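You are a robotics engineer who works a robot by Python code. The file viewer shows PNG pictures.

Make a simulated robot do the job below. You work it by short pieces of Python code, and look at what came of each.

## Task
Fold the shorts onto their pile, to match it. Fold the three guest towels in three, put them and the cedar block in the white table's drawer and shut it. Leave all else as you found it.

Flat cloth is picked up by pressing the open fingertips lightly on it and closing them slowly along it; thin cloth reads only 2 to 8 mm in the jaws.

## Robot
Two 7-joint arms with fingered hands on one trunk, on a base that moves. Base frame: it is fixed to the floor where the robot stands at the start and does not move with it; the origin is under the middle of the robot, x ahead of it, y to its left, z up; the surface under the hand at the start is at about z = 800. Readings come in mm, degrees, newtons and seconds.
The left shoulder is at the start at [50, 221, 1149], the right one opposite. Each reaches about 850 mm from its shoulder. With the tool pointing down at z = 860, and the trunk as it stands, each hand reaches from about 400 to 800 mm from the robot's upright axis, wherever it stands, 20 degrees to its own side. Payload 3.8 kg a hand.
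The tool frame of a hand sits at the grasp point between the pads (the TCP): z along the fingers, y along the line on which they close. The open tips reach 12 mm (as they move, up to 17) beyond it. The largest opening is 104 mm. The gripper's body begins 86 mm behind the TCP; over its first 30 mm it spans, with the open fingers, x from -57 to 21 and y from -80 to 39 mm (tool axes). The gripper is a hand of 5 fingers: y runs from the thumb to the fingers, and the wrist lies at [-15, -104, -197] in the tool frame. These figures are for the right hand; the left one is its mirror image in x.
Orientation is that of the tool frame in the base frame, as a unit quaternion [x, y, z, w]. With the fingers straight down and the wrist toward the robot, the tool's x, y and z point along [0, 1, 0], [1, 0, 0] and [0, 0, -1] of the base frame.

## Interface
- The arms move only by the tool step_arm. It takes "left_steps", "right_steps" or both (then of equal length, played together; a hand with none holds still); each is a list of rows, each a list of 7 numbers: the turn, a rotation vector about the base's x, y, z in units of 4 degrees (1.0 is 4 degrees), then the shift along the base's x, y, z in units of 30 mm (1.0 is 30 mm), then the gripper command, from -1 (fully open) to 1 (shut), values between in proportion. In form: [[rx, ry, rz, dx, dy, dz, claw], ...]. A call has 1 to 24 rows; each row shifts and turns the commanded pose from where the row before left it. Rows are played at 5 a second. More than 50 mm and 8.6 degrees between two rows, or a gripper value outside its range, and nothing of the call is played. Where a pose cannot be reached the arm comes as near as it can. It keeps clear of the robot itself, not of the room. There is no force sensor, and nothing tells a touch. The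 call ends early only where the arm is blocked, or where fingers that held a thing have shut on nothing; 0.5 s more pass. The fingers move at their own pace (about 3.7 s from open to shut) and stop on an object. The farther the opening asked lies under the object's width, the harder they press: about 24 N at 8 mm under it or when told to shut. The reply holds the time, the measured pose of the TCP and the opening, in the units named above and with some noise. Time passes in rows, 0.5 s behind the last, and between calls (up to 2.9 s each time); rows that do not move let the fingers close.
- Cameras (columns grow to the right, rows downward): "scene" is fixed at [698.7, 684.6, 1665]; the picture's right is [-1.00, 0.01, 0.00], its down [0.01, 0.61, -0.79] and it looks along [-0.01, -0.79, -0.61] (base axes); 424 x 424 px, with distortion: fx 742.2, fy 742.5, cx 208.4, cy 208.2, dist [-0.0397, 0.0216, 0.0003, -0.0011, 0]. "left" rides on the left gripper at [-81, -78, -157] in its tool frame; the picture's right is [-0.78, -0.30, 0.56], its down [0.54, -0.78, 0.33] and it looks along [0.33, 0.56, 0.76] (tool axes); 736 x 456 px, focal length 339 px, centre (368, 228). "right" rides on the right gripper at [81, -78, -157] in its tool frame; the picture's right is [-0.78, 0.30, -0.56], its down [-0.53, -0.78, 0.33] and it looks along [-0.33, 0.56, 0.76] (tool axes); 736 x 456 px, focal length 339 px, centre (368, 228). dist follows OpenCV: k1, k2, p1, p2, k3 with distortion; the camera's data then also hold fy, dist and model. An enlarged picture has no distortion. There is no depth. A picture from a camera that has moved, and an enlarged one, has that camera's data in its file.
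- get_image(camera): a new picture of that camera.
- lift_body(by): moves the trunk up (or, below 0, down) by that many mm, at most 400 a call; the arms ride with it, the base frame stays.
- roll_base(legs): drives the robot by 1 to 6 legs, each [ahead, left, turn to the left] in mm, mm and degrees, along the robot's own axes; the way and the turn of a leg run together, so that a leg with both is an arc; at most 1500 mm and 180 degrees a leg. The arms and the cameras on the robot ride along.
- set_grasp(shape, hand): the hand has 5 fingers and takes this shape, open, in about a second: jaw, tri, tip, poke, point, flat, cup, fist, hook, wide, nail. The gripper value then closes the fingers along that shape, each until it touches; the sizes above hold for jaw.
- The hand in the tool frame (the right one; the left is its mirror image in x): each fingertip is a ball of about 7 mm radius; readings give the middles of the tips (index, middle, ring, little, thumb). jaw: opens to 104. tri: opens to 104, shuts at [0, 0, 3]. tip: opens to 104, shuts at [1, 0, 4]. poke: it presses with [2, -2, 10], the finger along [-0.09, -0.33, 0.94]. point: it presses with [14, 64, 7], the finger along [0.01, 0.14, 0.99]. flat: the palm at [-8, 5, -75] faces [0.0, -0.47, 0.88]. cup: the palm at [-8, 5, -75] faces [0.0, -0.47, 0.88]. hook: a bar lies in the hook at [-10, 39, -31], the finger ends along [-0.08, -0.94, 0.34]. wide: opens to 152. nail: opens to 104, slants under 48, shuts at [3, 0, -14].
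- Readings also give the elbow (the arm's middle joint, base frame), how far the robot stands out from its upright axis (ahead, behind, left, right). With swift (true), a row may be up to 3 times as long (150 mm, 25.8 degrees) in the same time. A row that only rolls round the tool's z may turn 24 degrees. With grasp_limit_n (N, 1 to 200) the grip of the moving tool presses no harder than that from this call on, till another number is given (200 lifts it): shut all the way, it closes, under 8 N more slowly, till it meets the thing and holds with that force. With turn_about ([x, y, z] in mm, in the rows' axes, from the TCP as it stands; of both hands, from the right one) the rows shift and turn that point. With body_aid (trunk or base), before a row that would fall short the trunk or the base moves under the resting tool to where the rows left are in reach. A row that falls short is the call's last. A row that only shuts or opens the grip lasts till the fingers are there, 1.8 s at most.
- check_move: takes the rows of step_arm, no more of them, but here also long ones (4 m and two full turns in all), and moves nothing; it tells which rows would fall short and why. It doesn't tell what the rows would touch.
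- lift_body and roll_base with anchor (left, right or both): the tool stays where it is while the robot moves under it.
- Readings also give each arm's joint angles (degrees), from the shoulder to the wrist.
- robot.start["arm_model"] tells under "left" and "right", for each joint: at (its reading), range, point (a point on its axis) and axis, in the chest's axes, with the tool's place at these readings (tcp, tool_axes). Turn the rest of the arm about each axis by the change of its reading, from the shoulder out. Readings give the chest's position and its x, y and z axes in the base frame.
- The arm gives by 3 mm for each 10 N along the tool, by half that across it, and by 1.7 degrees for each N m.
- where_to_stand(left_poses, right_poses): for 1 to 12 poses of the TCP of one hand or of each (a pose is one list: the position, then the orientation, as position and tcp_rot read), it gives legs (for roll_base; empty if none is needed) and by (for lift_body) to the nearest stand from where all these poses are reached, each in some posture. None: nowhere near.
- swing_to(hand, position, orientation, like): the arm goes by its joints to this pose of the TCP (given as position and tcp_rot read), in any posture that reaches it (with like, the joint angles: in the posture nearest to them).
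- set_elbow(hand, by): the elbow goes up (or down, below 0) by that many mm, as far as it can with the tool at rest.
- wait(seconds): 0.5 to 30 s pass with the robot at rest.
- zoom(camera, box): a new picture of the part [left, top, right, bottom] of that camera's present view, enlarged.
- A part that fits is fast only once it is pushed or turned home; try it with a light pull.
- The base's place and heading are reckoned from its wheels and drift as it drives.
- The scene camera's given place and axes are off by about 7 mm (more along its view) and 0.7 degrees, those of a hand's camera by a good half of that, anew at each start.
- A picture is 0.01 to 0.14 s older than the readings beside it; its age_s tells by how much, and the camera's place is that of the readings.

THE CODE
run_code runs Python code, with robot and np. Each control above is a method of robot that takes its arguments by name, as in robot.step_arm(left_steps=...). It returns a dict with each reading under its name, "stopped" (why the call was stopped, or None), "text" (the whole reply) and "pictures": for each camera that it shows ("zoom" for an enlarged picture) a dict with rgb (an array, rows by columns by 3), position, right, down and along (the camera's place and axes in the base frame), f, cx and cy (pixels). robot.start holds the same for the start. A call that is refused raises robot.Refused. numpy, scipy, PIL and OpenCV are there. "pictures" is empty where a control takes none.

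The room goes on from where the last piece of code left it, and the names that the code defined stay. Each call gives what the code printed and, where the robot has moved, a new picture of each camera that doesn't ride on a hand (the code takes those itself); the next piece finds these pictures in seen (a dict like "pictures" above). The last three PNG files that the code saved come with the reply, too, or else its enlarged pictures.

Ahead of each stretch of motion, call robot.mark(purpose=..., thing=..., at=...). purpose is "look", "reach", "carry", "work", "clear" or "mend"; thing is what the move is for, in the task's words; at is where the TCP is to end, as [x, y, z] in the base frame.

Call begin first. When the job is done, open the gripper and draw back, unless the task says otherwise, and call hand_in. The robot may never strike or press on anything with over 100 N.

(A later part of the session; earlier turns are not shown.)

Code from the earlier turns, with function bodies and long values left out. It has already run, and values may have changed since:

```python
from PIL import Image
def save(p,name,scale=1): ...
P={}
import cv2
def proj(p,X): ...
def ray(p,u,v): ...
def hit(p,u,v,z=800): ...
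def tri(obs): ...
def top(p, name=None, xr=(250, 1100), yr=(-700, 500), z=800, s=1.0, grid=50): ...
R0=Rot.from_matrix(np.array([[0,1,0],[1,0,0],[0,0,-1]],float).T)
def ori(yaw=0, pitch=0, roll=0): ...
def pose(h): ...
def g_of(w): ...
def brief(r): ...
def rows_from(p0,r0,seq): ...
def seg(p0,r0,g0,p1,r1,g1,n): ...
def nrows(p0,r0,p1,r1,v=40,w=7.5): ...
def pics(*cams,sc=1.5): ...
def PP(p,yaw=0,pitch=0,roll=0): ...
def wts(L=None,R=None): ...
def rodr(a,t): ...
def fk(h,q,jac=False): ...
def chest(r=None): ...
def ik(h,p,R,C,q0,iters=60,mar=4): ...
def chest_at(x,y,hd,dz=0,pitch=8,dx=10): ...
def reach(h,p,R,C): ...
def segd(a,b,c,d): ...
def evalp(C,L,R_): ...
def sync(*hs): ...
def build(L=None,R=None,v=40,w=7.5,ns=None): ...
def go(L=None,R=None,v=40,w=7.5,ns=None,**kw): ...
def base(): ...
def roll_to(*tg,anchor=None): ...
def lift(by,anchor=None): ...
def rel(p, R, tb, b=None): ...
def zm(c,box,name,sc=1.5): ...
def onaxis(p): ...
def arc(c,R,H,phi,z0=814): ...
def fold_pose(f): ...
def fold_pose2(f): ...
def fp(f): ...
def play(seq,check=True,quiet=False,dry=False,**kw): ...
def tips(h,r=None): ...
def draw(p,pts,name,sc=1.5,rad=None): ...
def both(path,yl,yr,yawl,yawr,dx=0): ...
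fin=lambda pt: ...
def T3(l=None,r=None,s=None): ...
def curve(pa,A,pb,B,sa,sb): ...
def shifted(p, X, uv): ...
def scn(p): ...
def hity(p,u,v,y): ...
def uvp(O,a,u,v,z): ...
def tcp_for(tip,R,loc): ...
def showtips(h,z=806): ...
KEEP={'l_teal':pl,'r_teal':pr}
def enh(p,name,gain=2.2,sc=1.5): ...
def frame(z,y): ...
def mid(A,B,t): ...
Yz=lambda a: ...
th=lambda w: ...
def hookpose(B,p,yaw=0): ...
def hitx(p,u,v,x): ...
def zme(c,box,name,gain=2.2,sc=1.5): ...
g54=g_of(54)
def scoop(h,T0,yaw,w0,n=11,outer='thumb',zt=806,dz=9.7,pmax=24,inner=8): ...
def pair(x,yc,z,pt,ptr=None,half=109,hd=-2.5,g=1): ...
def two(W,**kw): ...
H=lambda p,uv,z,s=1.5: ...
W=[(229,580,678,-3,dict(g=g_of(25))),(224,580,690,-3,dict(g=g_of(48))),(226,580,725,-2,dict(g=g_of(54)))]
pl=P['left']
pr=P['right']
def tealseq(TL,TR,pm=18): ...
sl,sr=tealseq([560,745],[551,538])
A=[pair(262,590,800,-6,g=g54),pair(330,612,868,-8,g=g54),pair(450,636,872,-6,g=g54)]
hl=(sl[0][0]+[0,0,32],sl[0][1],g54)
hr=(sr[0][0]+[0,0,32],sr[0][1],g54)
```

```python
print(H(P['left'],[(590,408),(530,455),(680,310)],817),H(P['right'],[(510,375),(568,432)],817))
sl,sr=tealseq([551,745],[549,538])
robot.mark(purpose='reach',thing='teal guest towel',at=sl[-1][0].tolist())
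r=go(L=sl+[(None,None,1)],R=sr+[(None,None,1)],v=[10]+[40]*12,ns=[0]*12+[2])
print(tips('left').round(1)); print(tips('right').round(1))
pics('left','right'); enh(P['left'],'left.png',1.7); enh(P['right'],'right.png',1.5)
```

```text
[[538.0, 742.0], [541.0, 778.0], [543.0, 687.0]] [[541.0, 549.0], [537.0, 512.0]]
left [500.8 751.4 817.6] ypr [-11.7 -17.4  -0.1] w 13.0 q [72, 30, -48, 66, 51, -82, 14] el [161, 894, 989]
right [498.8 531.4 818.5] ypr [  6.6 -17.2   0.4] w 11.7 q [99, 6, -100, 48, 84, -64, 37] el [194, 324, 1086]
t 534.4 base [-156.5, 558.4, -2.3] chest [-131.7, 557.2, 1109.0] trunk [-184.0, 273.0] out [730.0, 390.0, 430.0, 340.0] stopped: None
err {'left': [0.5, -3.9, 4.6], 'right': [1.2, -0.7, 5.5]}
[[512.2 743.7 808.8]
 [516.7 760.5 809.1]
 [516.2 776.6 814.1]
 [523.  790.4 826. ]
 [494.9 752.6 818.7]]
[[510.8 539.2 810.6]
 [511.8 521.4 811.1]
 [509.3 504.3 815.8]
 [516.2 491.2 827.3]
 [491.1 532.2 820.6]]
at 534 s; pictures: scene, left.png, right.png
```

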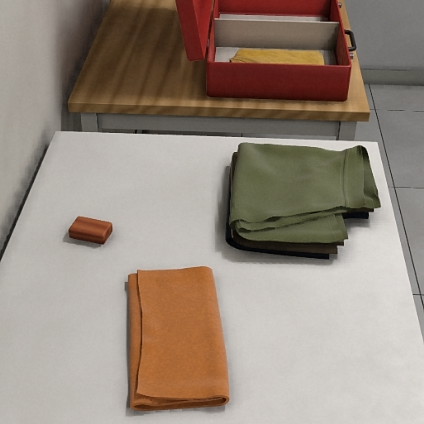

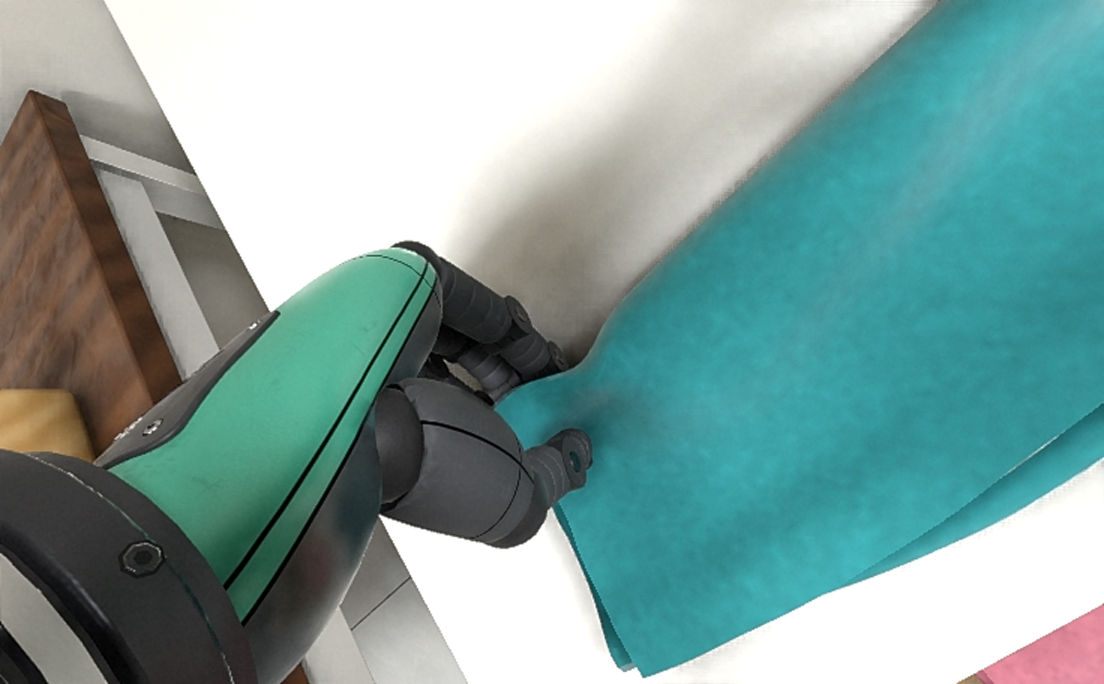

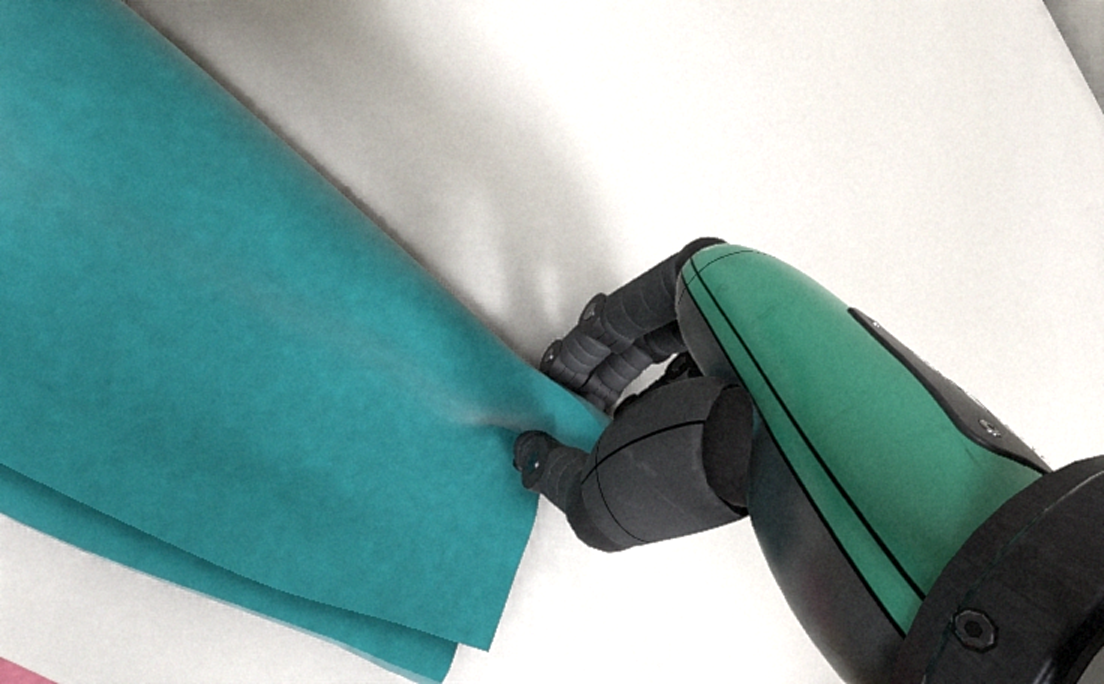

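```python
robot.mark(purpose='carry',thing='teal guest towel',at=[295,695,692])
k=dict(half=110.5,hd=-1.5); k2=dict(half=110.5,hd=-2)
W=[(497,642,862,-14,k),(470,640,908,-10,k),(420,632,938,-8,k),(320,606,930,-12,k2),(250,590,870,-18,k2),(232,587,825,-20,k2)]
r=two(W,v=[12,15,20,24,22,14],w=5)
pics('left','right'); KEEP['l_t2']=P['left']; KEEP['r_t2']=P['right']; enh(P['left'],'left.png',1.5); enh(P['right'],'right.png',1.4)
```

```text
left [235.8 695.5 826.1] ypr [-10.9 -19.8   0.2] w 5.3 q [47, 53, -45, 133, 52, -98, 52] el [55, 993, 960]
right [228.  475.2 825.8] ypr [  7.  -19.8   0.2] w 6.0 q [111, 43, -110, 128, 70, -71, 80] el [123, 146, 1132]
t 540.8 base [-156.4, 558.5, -2.3] chest [-130.4, 557.4, 1109.5] trunk [-184.0, 273.0] out [460.0, 390.0, 520.0, 460.0] stopped: None
err {'left': [-0.1, -1.9, 1.1], 'right': [-0.1, -1.4, 0.8]}
at 541 s; pictures: scene, left.png, right.png
```

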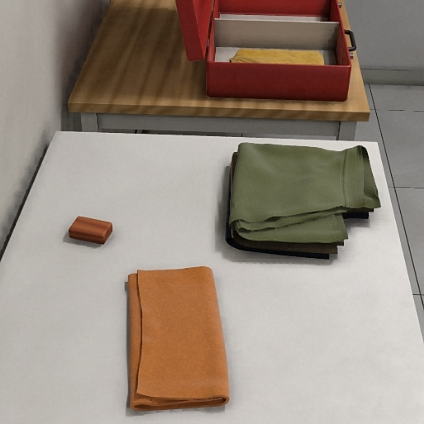

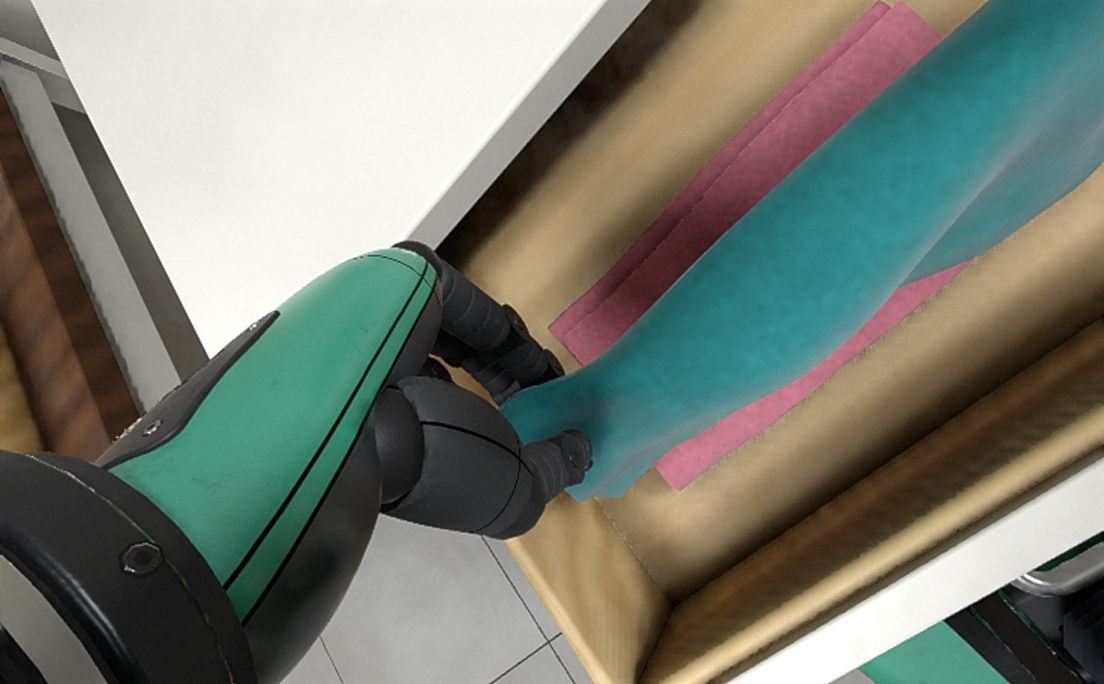

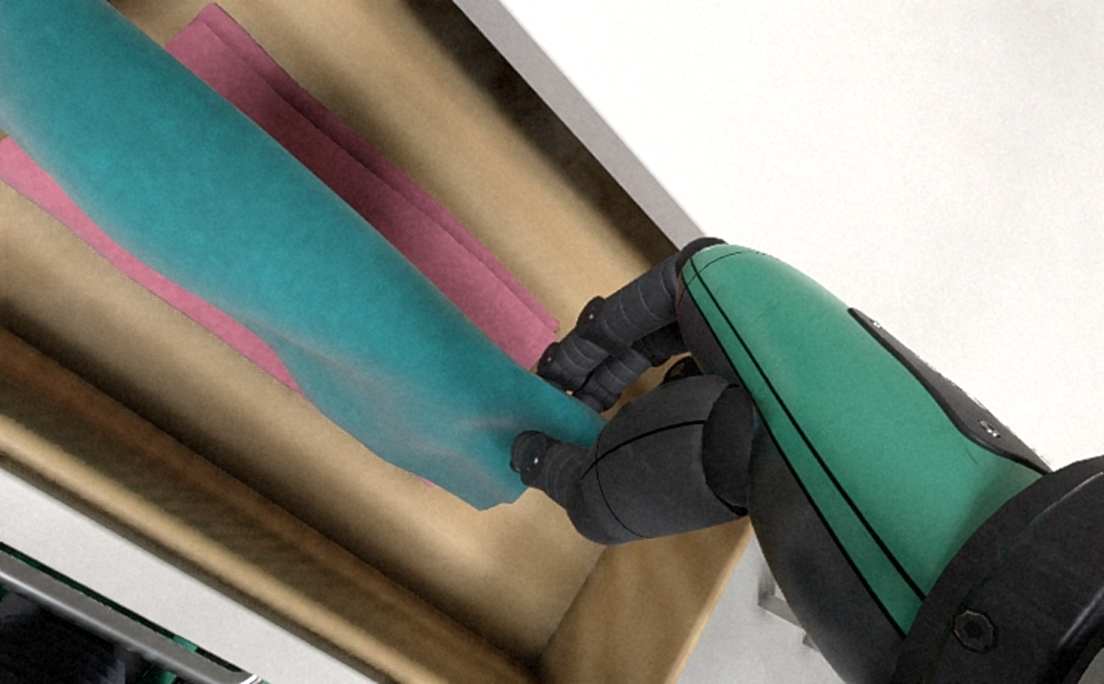

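```python
pl=P['left']; pr=P['right']; print(pl['position'],pr['position'])
print('bottom L',H(pl,[(618,497),(740,408),(900,288),(1080,185)],725))
print('bottom R',H(pr,[(480,511),(385,462),(300,392),(130,255)],725))
print('pink',H(pl,[(680,490),(548,329),(882,2)],667),H(pr,[(430,488),(558,325),(214,3)],667))
print(tri([(pl,548/1.5,329/1.5),(pr,214/1.5,3/1.5)]),tri([(pl,680/1.5,490/1.5),(KEEP['l_p6'],622/1.5,580/1.5)]))
print('corner',tri([(pl,672/1.5,606/1.5),(KEEP['l_p4'],790/1.5,733/1.5)]))
```

```text
[201.  618.8 999. ] [ 198.1  553.1 1000.6]
bottom L [[208.0, 732.0], [202.0, 650.0], [198.0, 561.0], [184.0, 490.0]]
bottom R [[189.0, 439.0], [182.0, 498.0], [186.0, 552.0], [192.0, 643.0]]
pink [[188.0, 720.0], [329.0, 718.0], [321.0, 441.0]] [[181.0, 453.0], [323.0, 447.0], [328.0, 727.0]]
(array([312.58496261, 705.36904833, 708.43193143]), [np.float64(0.5875453267086924), np.float64(0.5875453267085399)]) (array([188.34917436, 718.49122064, 670.07230799]), [np.float64(0.32865343881495923), np.float64(0.32865343881529596)])
corner (array([135.42193076, 778.04394062, 658.106374  ]), [np.float64(0.8605821311890268), np.float64(0.8605821311890268)])
at 541 s; pictures: none, as the robot has not moved
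```

```python
W=[(228,587,778,-20,k2),(236,586,746,-16,k2),(257,586,716,-10,k2),(279,585,696,-4,k2),(291,585,686,-1,k2)]
r=two(W,v=12,w=5)
pics('left','right'); enh(P['left'],'left.png',1.5); enh(P['right'],'right.png',1.4)
```

```text
left [294.2 693.3 688. ] ypr [-11.2  -1.1  -0. ] w 5.3 q [33, 54, -55, 121, 18, -64, 55] el [11, 995, 928]
right [286.4 473.5 687. ] ypr [ 7.2 -1.   0.1] w 5.8 q [93, 38, -121, 117, 24, -60, 98] el [136, 166, 1052]
t 545.0 base [-156.5, 558.5, -2.3] chest [-130.9, 557.2, 1107.7] trunk [-184.0, 273.0] out [500.0, 390.0, 520.0, 450.0] stopped: None
err {'left': [-0.7, -2.1, 2.0], 'right': [-0.7, -1.1, 1.0]}
at 545 s; pictures: scene, left.png, right.png
```

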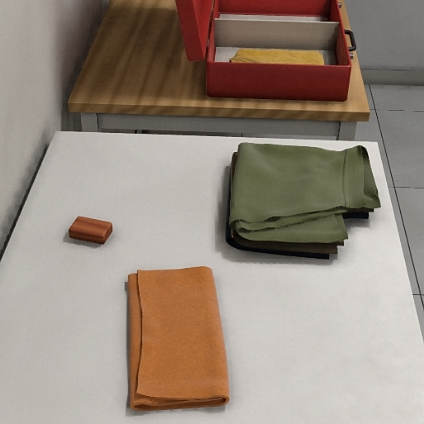

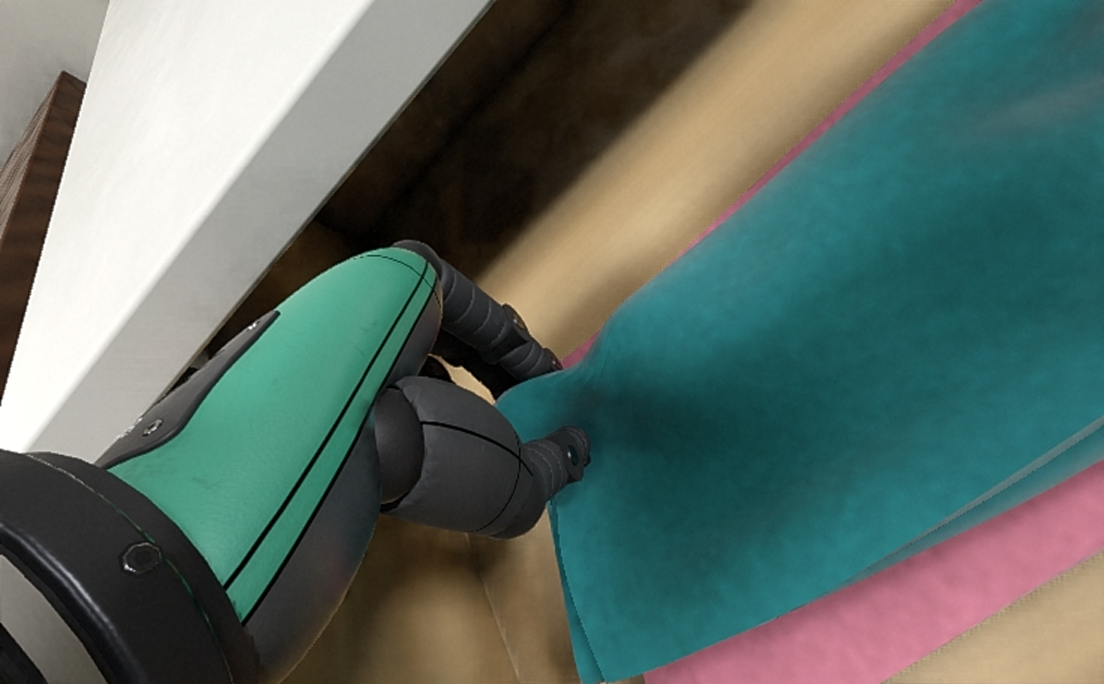

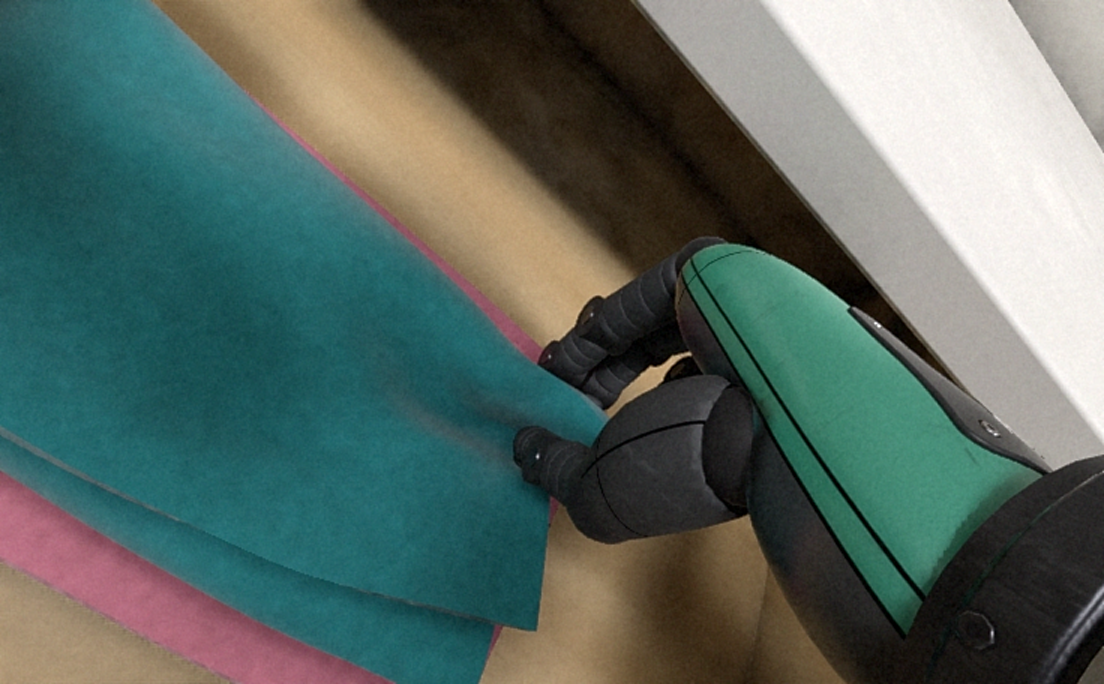

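```python
robot.mark(purpose='clear',thing='teal guest towel',at=[300,696,870])
kk=lambda w: dict(half=110.5,hd=-2,g=g_of(w))
W=[(293,585,692,5,kk(28)),(297,585,700,10,kk(54)),(290,585,724,10,kk(54)),(268,585,780,2,kk(54)),(290,580,860,-10,kk(54))]
r=two(W,v=[18,18,14,28,32],ns=[5,5,0,0,0])
pics('left','right'); KEEP['l_t3']=P['left']; KEEP['r_t3']=P['right']; enh(P['left'],'left.png',1.4); enh(P['right'],'right.png',1.3)
```

```text
left [293.4 687.7 861. ] ypr [-10.8 -10.3   0. ] w 54.5 q [52, 50, -43, 130, 48, -95, 49] el [73, 983, 963]
right [286.3 468.1 860.7] ypr [  7.  -10.1   0.2] w 54.3 q [112, 46, -106, 125, 65, -70, 77] el [116, 139, 1137]
t 549.1 base [-156.5, 558.5, -2.3] chest [-129.9, 557.2, 1108.5] trunk [-184.0, 273.0] out [520.0, 390.0, 510.0, 480.0] stopped: None
err {'left': [-0.5, -2.7, 1.0], 'right': [0.2, -1.5, 0.7]}
at 549 s; pictures: scene, left.png, right.png
```

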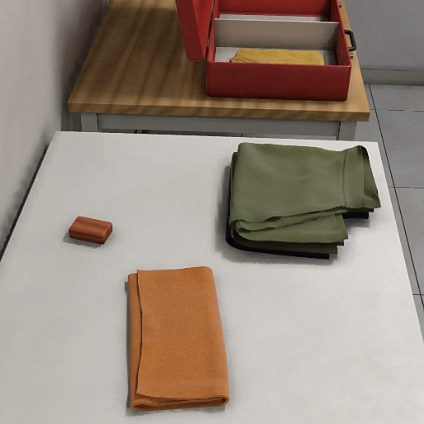

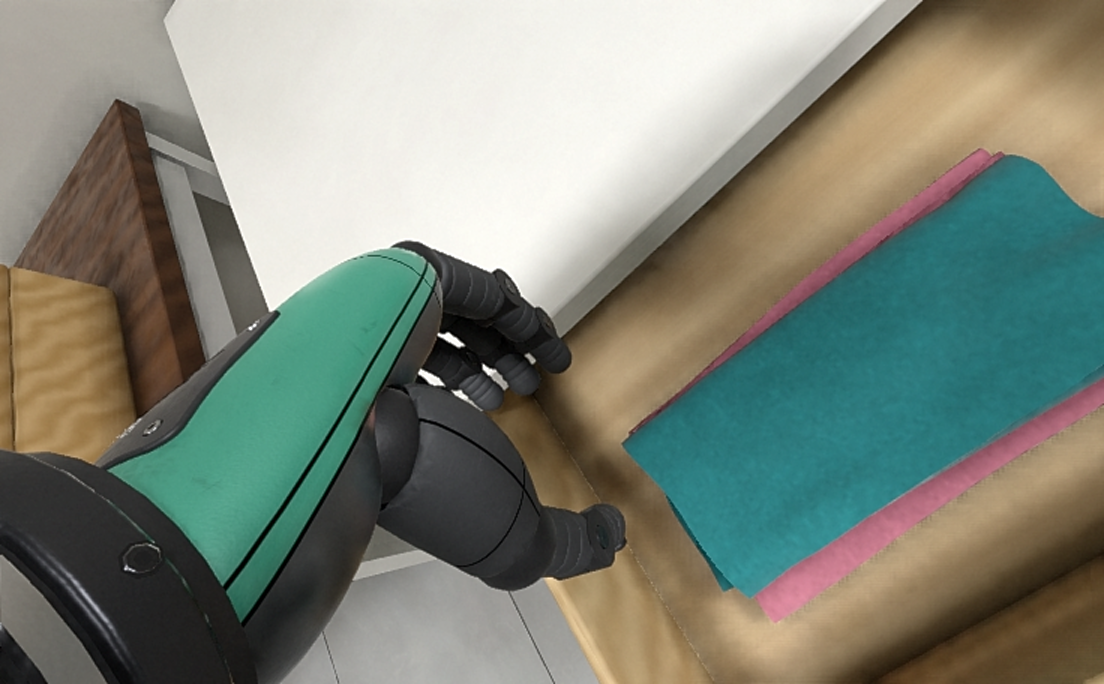

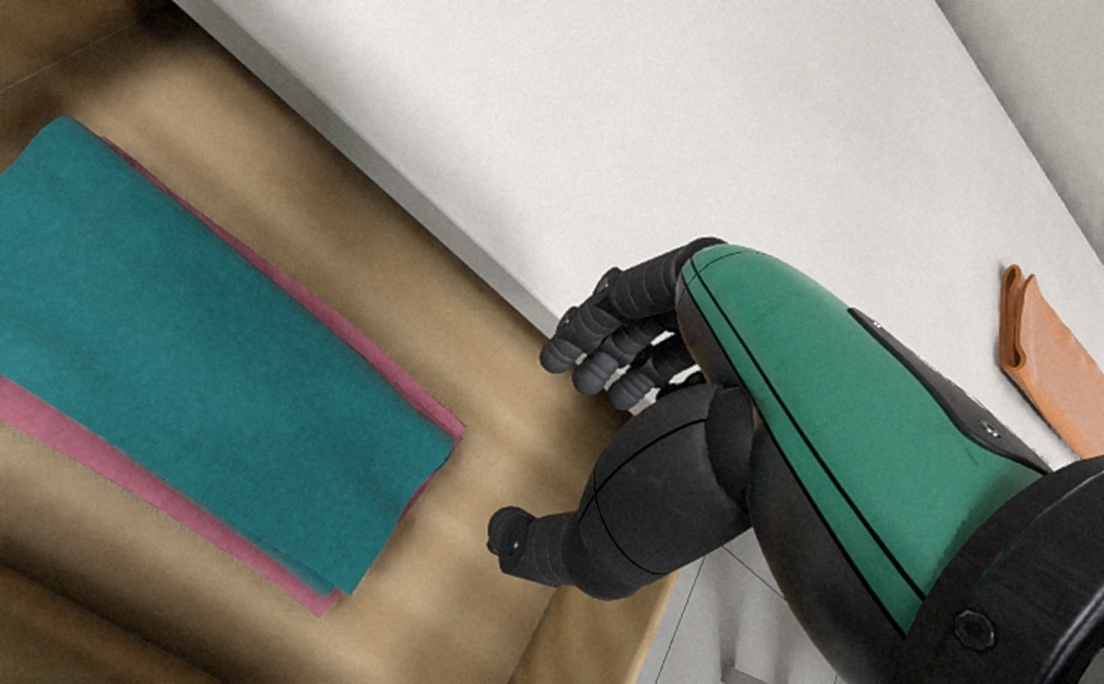

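```python
pl=P['left']; pr=P['right']
print('teal',H(pl,[(622,443),(750,597),(1015,155)],688),H(pr,[(65,116),(453,440),(350,595)],688),'pink',H(pl,[(775,622),(985,149)],667),H(pr,[(320,616),(465,427)],667))
tb=(5,-125,3)
a,b=pair(630,-88,900,6,hd=4,half=111,g=g54)
La=rel(a[0],a[1],tb); Ra=rel(b[0],b[1],tb); print(La[0],Ra[0])
robot.mark(purpose='reach',thing='orange guest towel',at=[678,25,815])
r=go(L=[La+(g54,)],R=[Ra+(g54,)],v=38)
if r:
    r=roll_to((-150,120,-2),tb)
    pics('left','right'); KEEP['l_o1']=P['left']; KEEP['r_o1']=P['right']
```

```text
teal [[321.0, 721.0], [202.0, 714.0], [299.0, 443.0]] [[317.0, 735.0], [301.0, 452.0], [193.0, 451.0]] pink [[183.0, 717.0], [317.0, 438.0]] [[174.0, 454.0], [319.0, 445.0]]
[471.76394213 648.58162631 900.        ] [466.72735407 426.63876704 900.        ]
left [472.5 646.1 901.1] ypr [-10.1   5.5   0.2] w 54.5 q [66, 33, -48, 99, 35, -80, 39] el [144, 909, 972]
right [467.2 424.7 900.6] ypr [7.7 6.1 0.3] w 54.3 q [111, 42, -105, 99, 59, -54, 60] el [127, 151, 1135]
t 550.6 base [-156.4, 558.5, -2.3] chest [-129.8, 557.1, 1109.0] trunk [-184.0, 273.0] out [700.0, 390.0, 440.0, 470.0] stopped: None
err {'left': [0.7, -2.5, 1.1], 'right': [0.5, -1.9, 0.6]}
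left [629.1  23.3 900.7] ypr [-5.   5.8  0.2] w 54.5 q [66, 33, -48, 100, 35, -80, 39] el [278, 256, 971]
right [ 644.7 -197.7  899.7] ypr [12.9  6.1  0. ] w 54.3 q [111, 42, -105, 99, 59, -54, 61] el [330, -500, 1135]
t 555.3 base [14.9, -121.4, 3.0] chest [37.7, -120.0, 1109.1] trunk [-184.0, 272.0] out [700.0, 380.0, 440.0, 470.0] stopped: None
at 555 s; pictures: scene, left.png, right.png
```

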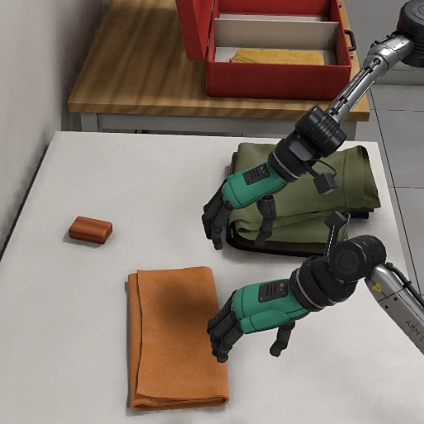

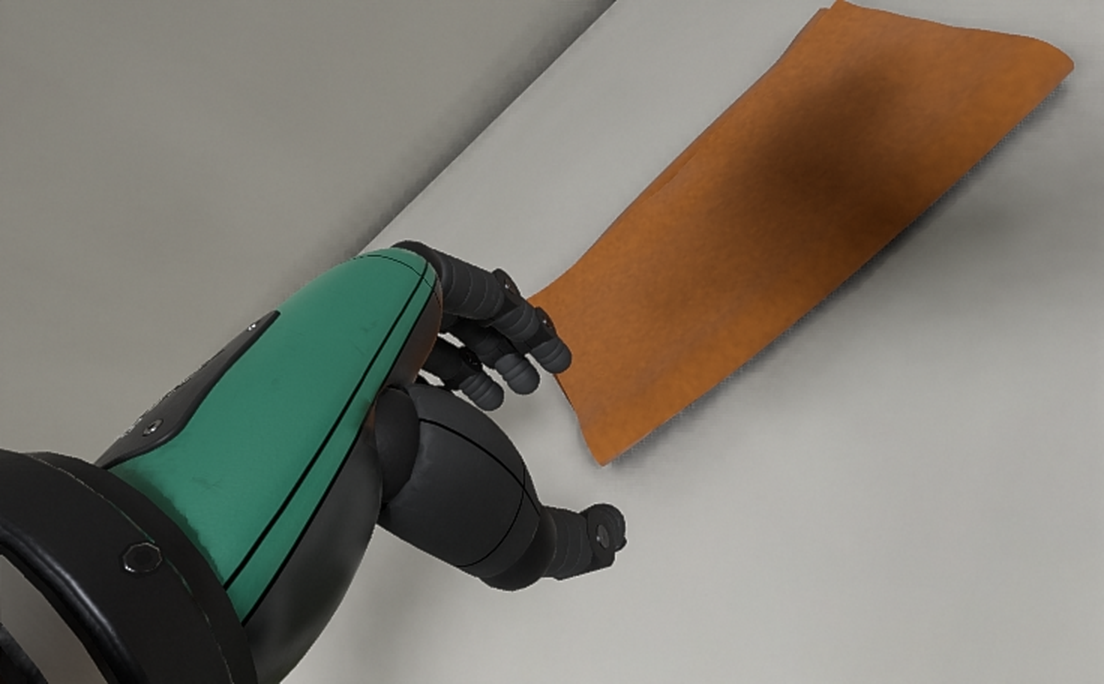

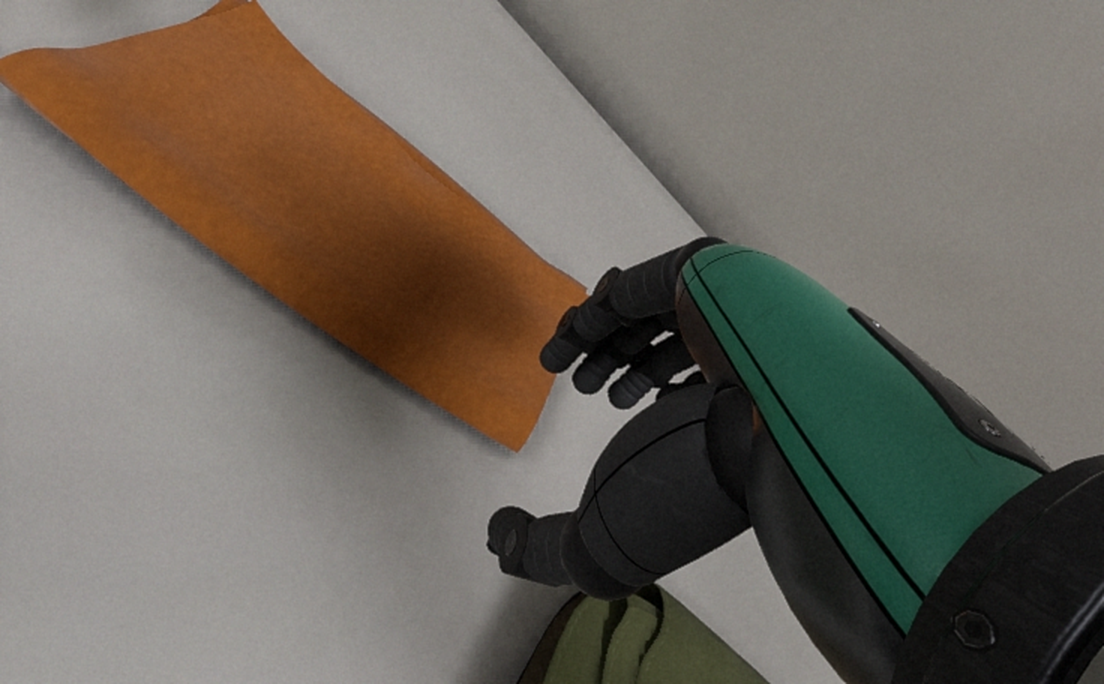

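```python
pl=P['left']; pr=P['right']
print('orange near L',H(pl,[(603,465),(700,402),(900,237),(1073,68)],813),'R',H(pr,[(518,452),(400,383),(200,243),(0,82)],813))
print('far',H(pl,[(530,297),(822,9)],815),H(pr,[(585,290),(222,0)],815))
def crop(p,box,name,sc=3,gain=1.8):
    im=np.asarray(p['rgb'])[box[1]:box[3],box[0]:box[2]].astype(np.float32); im=255*np.clip(im*gain/255,0,1)**0.9
    Image.fromarray(cv2.resize(im.astype(np.uint8),None,fx=sc,fy=sc,interpolation=cv2.INTER_CUBIC)).save(name)
crop(KEEP['l_t3'],(400,80,736,430),'za.png',2.6,1.9); crop(KEEP['r_t3'],(0,60,330,420),'zb.png',2.6,1.7)
a,b=KEEP['l_t3'],KEEP['r_t3']; print(a['position'],b['position'])
print(tri([(a,622/1.5,443/1.5),(b,60/1.5,117/1.5)]),tri([(a,1020/1.5,156/1.5),(b,453/1.5,442/1.5)]),tri([(a,985/1.5,149/1.5),(b,465/1.5,427/1.5)]))
```

```text
orange near L [[655.0, 46.0], [653.0, -16.0], [665.0, -133.0], [685.0, -226.0]] R [[687.0, -221.0], [670.0, -147.0], [657.0, -39.0], [652.0, 56.0]]
far [[795.0, 45.0], [825.0, -209.0]] [[828.0, -200.0], [778.0, 75.0]]
[ 230.2  617.1 1028.5] [ 227.6  542.4 1029.7]
(array([302.51578539, 702.14156177, 747.93409956]), [np.float64(2.6015318387823503), np.float64(2.6015318387823863)]) (array([290.51560025, 461.86873646, 726.32278205]), [np.float64(1.503450083346576), np.float64(1.5034500833465956)]) (array([309.63693088, 453.58759766, 699.60922738]), [np.float64(0.7896331725801212), np.float64(0.7896331725801632)])
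at 555 s; pictures: za.png, zb.png
```

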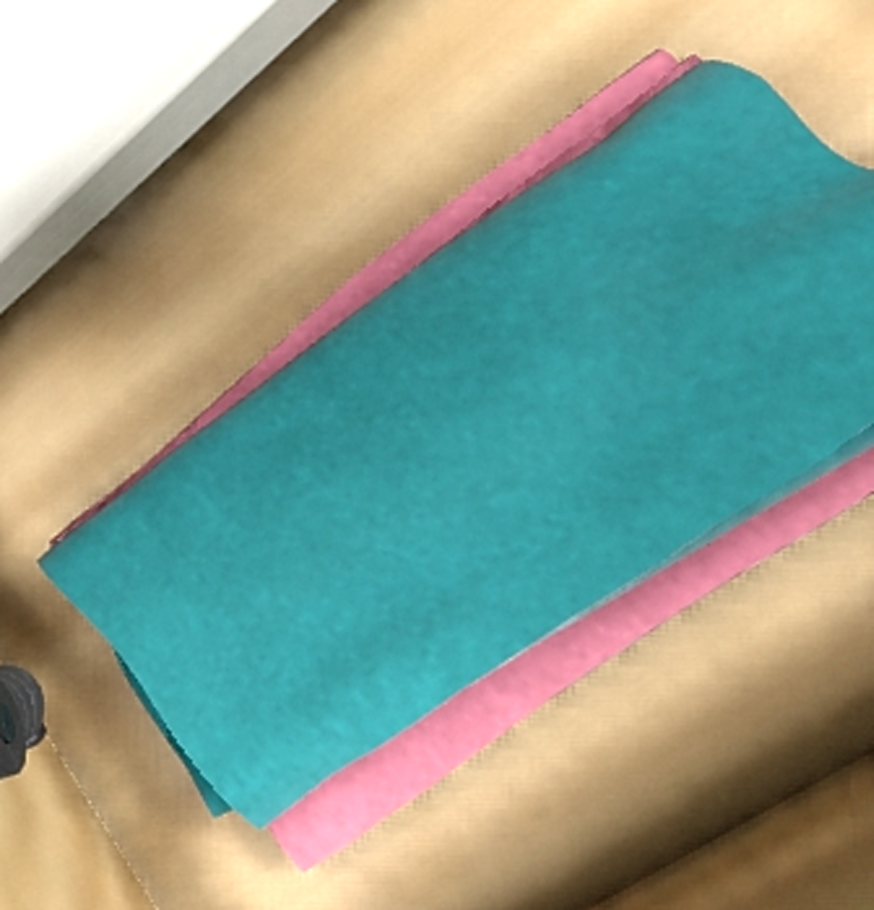

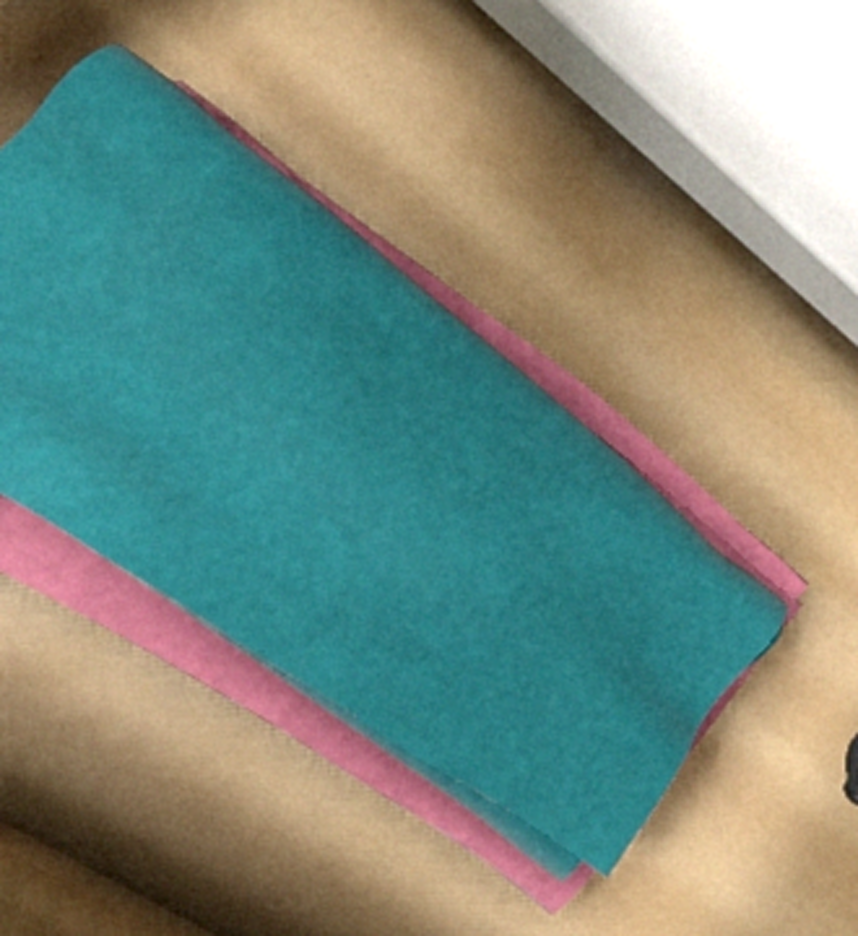

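```python
pics('scene'); zs=zm('scene',[55,200,130,260],'zs',1)
print(zs['rgb'].shape)
ps=P['scene']
print('orange scene',H(ps,[(229,400),(213,268),(130,408),(126,275)],815,1))
print('far edge',H(ps,[(0,262),(55,132)],802,1),'front edge',H(ps,[(378,142),(423,330)],802,1))
print('far edge now',H(P['right'],[(500,2),(705,235)],802),H(P['left'],[(615,2),(360,253)],802))
for p in [PP((925,-332,816),-15,3),PP((925,-332,816),-15,8)]:
    print(wts(R=[p]))
```

```text
(424, 424, 3)
orange scene [[662.0, 21.0], [681.0, -257.0], [801.0, 33.0], [827.0, -241.0]]
far edge [[1053.0, -290.0], [1022.0, -722.0]] front edge [[316.0, -673.0], [351.0, -121.0]]
far edge now [[1072.0, 37.0], [1065.0, -282.0]] [[1059.0, -154.0], [1067.0, 227.0]]
([[150.0, 0.0, 0.0], [0.0, 0.0, 15.0]], -100.0)
([[150.0, 0.0, 0.0], [0.0, 0.0, 15.0]], -100.0)
at 555 s; pictures: scene, scene.png, zs.png
```

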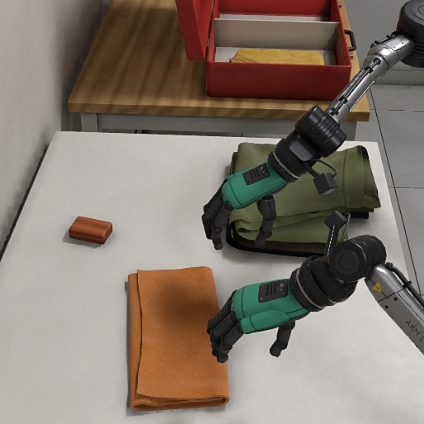

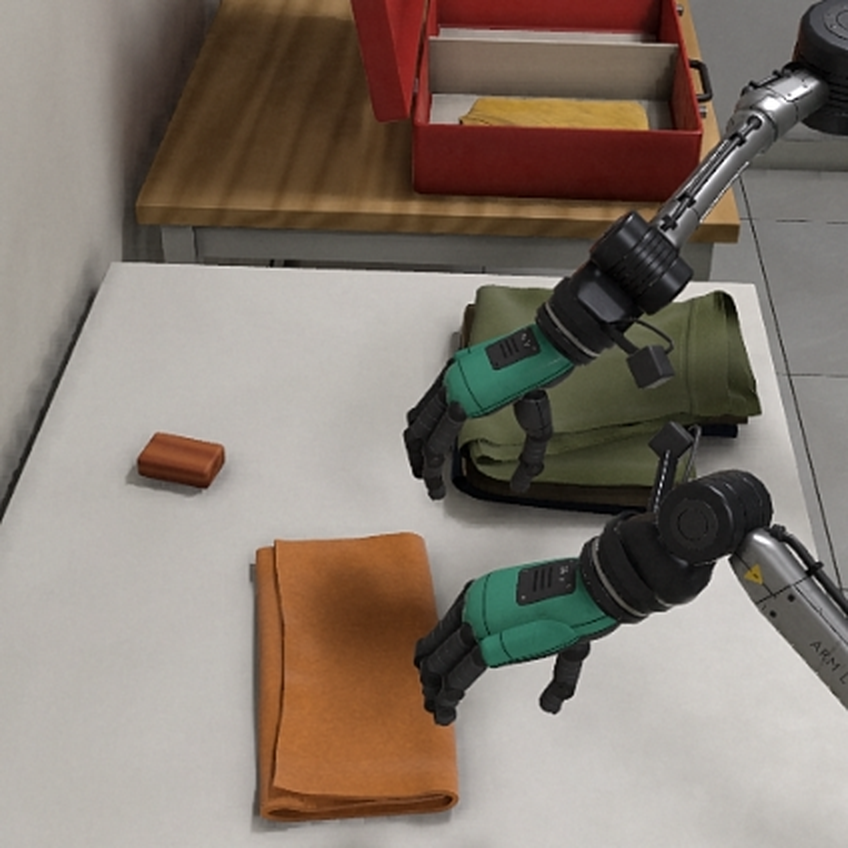

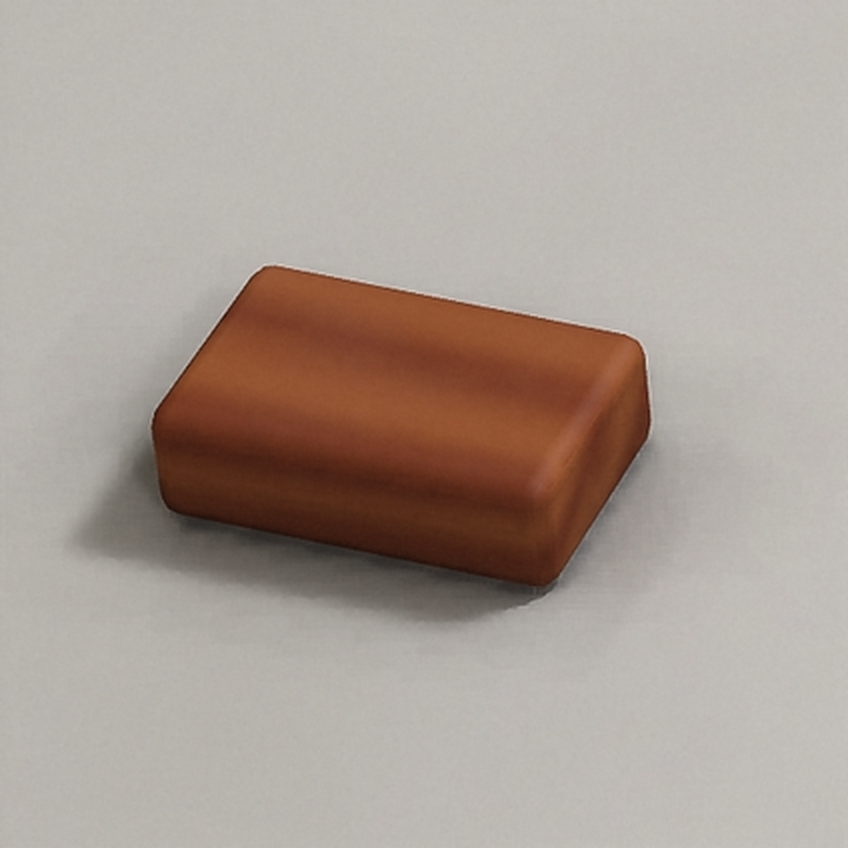

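```python
T=[hit(zs,u/2,v/2,825) for u,v in [(262,262),(645,338),(548,497),(148,420)]]; B=[hit(zs,u/2,v/2,803) for u,v in [(163,514),(552,592),(655,425)]]
print(np.round(T),np.round(B)); print([round(np.linalg.norm(T[i]-T[i-1]),1) for i in range(4)], np.mean(T,0), np.degrees(np.arctan2(*(T[0]-T[1])[[1,0]])))
CB=np.mean(T,0)+[8,42,0]; print(CB)
for tb in [(125,-121,3),(105,-135,15)]:
    W=[rel([CB[0]-25,CB[1],880],ori(-14,5),tb),rel([CB[0],CB[1],845],ori(-14,4),tb),rel([CB[0],CB[1],817],ori(-14,4),tb)]
    print(tb); go(R=W,dry=True)
```

```text
[[ 926. -391.  825.]
 [ 862. -370.  825.]
 [ 874. -331.  825.]
 [ 939. -350.  825.]] [[ 940. -354.  803.]
 [ 875. -333.  803.]
 [ 863. -375.  803.]]
[np.float64(42.6), np.float64(67.4), np.float64(41.6), np.float64(68.4)] [ 900.21626553 -360.59047794  825.        ] -17.74894020103143
[ 908.21626553 -318.59047794  825.        ]
(125, -121, 3)
CHECK n=8 ['every row is in reach']
(105, -135, 15)
CHECK n=11 ['every row is in reach']
at 555 s; pictures: scene
```

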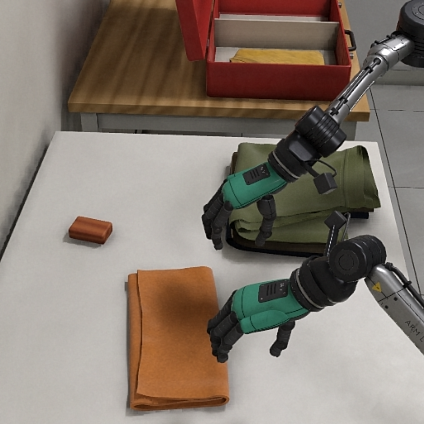

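```python
robot.mark(purpose='reach',thing='cedar block',at=[908,-319,817])
r=roll_to((120,-118,3))
Rc=ori(-15,4); g90=g_of(90)
r=go(R=[([840,-270,890],ori(-4,5),g_of(74)),([900,-316,858],Rc,g90)],v=[28,18])
if r:
    pics('right','scene'); KEEP['r_c1']=P['right']; showtips('right',815); print(tips('right').round())
```

```text
left [730.4  27.4 900.2] ypr [-5.   5.8  0.2] w 54.5 q [66, 33, -48, 100, 35, -80, 39] el [379, 260, 971]
right [ 746.5 -193.1  899.7] ypr [12.9  6.1  0. ] w 54.3 q [111, 42, -105, 99, 59, -54, 61] el [432, -497, 1135]
t 557.3 base [110.4, -114.5, 3.1] chest [139.5, -115.9, 1109.2] trunk [-184.0, 272.0] out [700.0, 360.0, 440.0, 470.0] stopped: None
left [729.9  27.5 901. ] ypr [-5.   5.8  0.2] w 54.5 q [66, 33, -48, 100, 35, -80, 39] el [379, 260, 971]
right [ 899.4 -316.5  859.6] ypr [-15.    4.1   0. ] w 89.5 q [101, 23, -103, 46, 67, -52, 53] el [474, -408, 1096]
t 560.4 base [110.3, -114.5, 3.1] chest [138.6, -115.6, 1109.4] trunk [-184.0, 272.0] out [840.0, 360.0, 440.0, 380.0] stopped: None
err {'right': [-0.6, -0.5, 1.6]}
[[ 952. -325.  859.]
 [ 947. -341.  859.]
 [ 942. -357.  863.]
 [ 937. -371.  879.]
 [ 849. -303.  853.]]
at 560 s; pictures: scene, scene.png, right.png
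```

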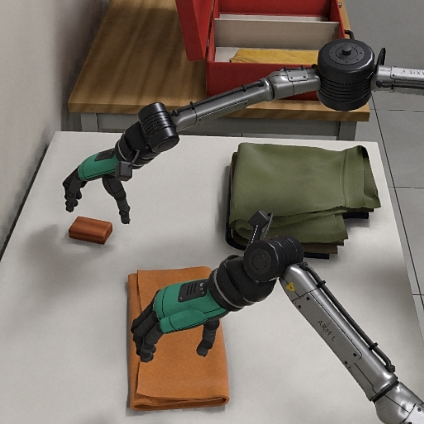

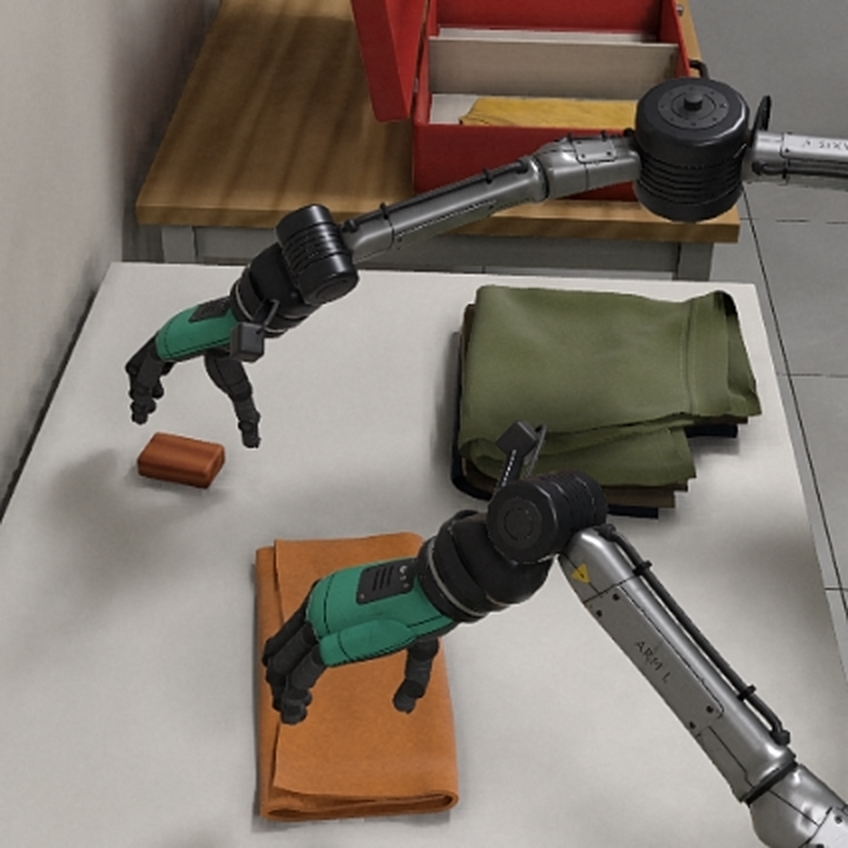

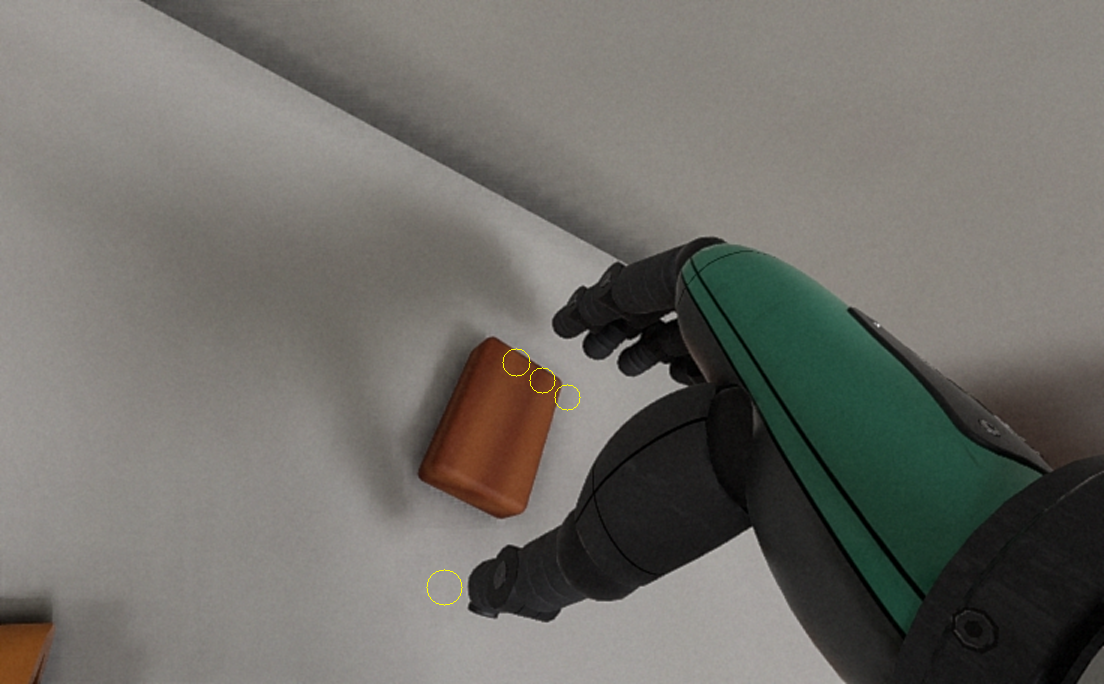

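```python
pr=P['right']
T=np.array([hit(pr,u/1.5,v/1.5,825) for u,v in [(493,335),(565,380),(526,514),(432,462)]]); print(T.round(1),T.mean(0).round(1),[round(np.linalg.norm(T[i]-T[i-1]),1) for i in range(4)])
ax=(T[0]+T[1]-T[2]-T[3]); yaw=np.degrees(np.arctan2(ax[1],ax[0])); print(yaw)
print(H(pr,[(417,474),(500,519)],805))
Rc=ori(yaw,3); C=T.mean(0); pg=np.r_[C[:2]+Rc.apply([1,0,0])[:2]*0.5,819]
go(R=[(pg+[0,0,26],Rc,g90),(pg,Rc,g90)],dry=True)
```

```text
[[ 955.2 -305.8  825. ]
 [ 945.3 -348.1  825. ]
 [ 878.  -330.7  825. ]
 [ 890.6 -286.4  825. ]] [ 917.3 -317.7  825. ] [np.float64(67.5), np.float64(43.5), np.float64(69.6), np.float64(46.1)]
-15.593733813543588
[[890.0, -288.0], [878.0, -330.0]]
CHECK n=2 ['every row is in reach']
at 560 s; pictures: scene
```

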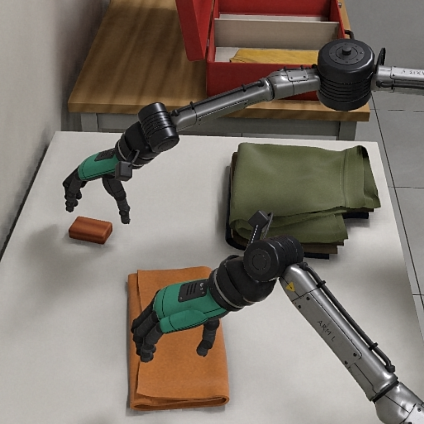

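```python
Rc=ori(yaw,2.5); pg[2]=818.5
robot.mark(purpose='reach',thing='cedar block',at=pg.tolist())
r=go(R=[(pg+[0,0,24],Rc,g90),(pg,Rc,g90),(pg,Rc,g_of(56))],v=[14,12,12],ns=[0,0,7])
if r and 60<r['right_width']<72:
    robot.mark(purpose='carry',thing='cedar block',at=[260,372,672])
    r=go(R=[(pg+[-3,0,35],Rc,g_of(54)),([830,-290,905],ori(-8,3),g_of(54)),([690,-255,925],ori(0,0),g_of(54))],v=[14,30,38])
pics('right')
```

```text
left [729.9  27.5 901. ] ypr [-5.   5.8  0.2] w 54.5 q [66, 33, -48, 100, 35, -80, 39] el [379, 260, 971]
right [ 916.5 -317.5  819.9] ypr [-15.5   2.6   0. ] w 61.5 q [94, 11, -98, 21, 72, -47, 40] el [480, -346, 1064]
t 564.2 base [110.3, -114.5, 3.1] chest [138.7, -115.6, 1109.4] trunk [-184.0, 272.0] out [860.0, 360.0, 440.0, 350.0] stopped: None
err {'right': [-0.9, -0.2, 1.4]}
left [730.2  27.5 900.7] ypr [-5.   5.8  0.2] w 54.5 q [66, 33, -48, 100, 35, -80, 39] el [379, 260, 971]
right [ 689.9 -255.3  926.1] ypr [ 0.2 -0.1 -0.2] w 61.2 q [117, 53, -104, 111, 64, -68, 68] el [396, -538, 1149]
t 567.0 base [110.3, -114.5, 3.1] chest [139.2, -115.7, 1108.8] trunk [-184.0, 272.0] out [690.0, 360.0, 440.0, 510.0] stopped: None
err {'right': [-0.1, -0.3, 1.1]}
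at 567 s; pictures: scene, right.png
```

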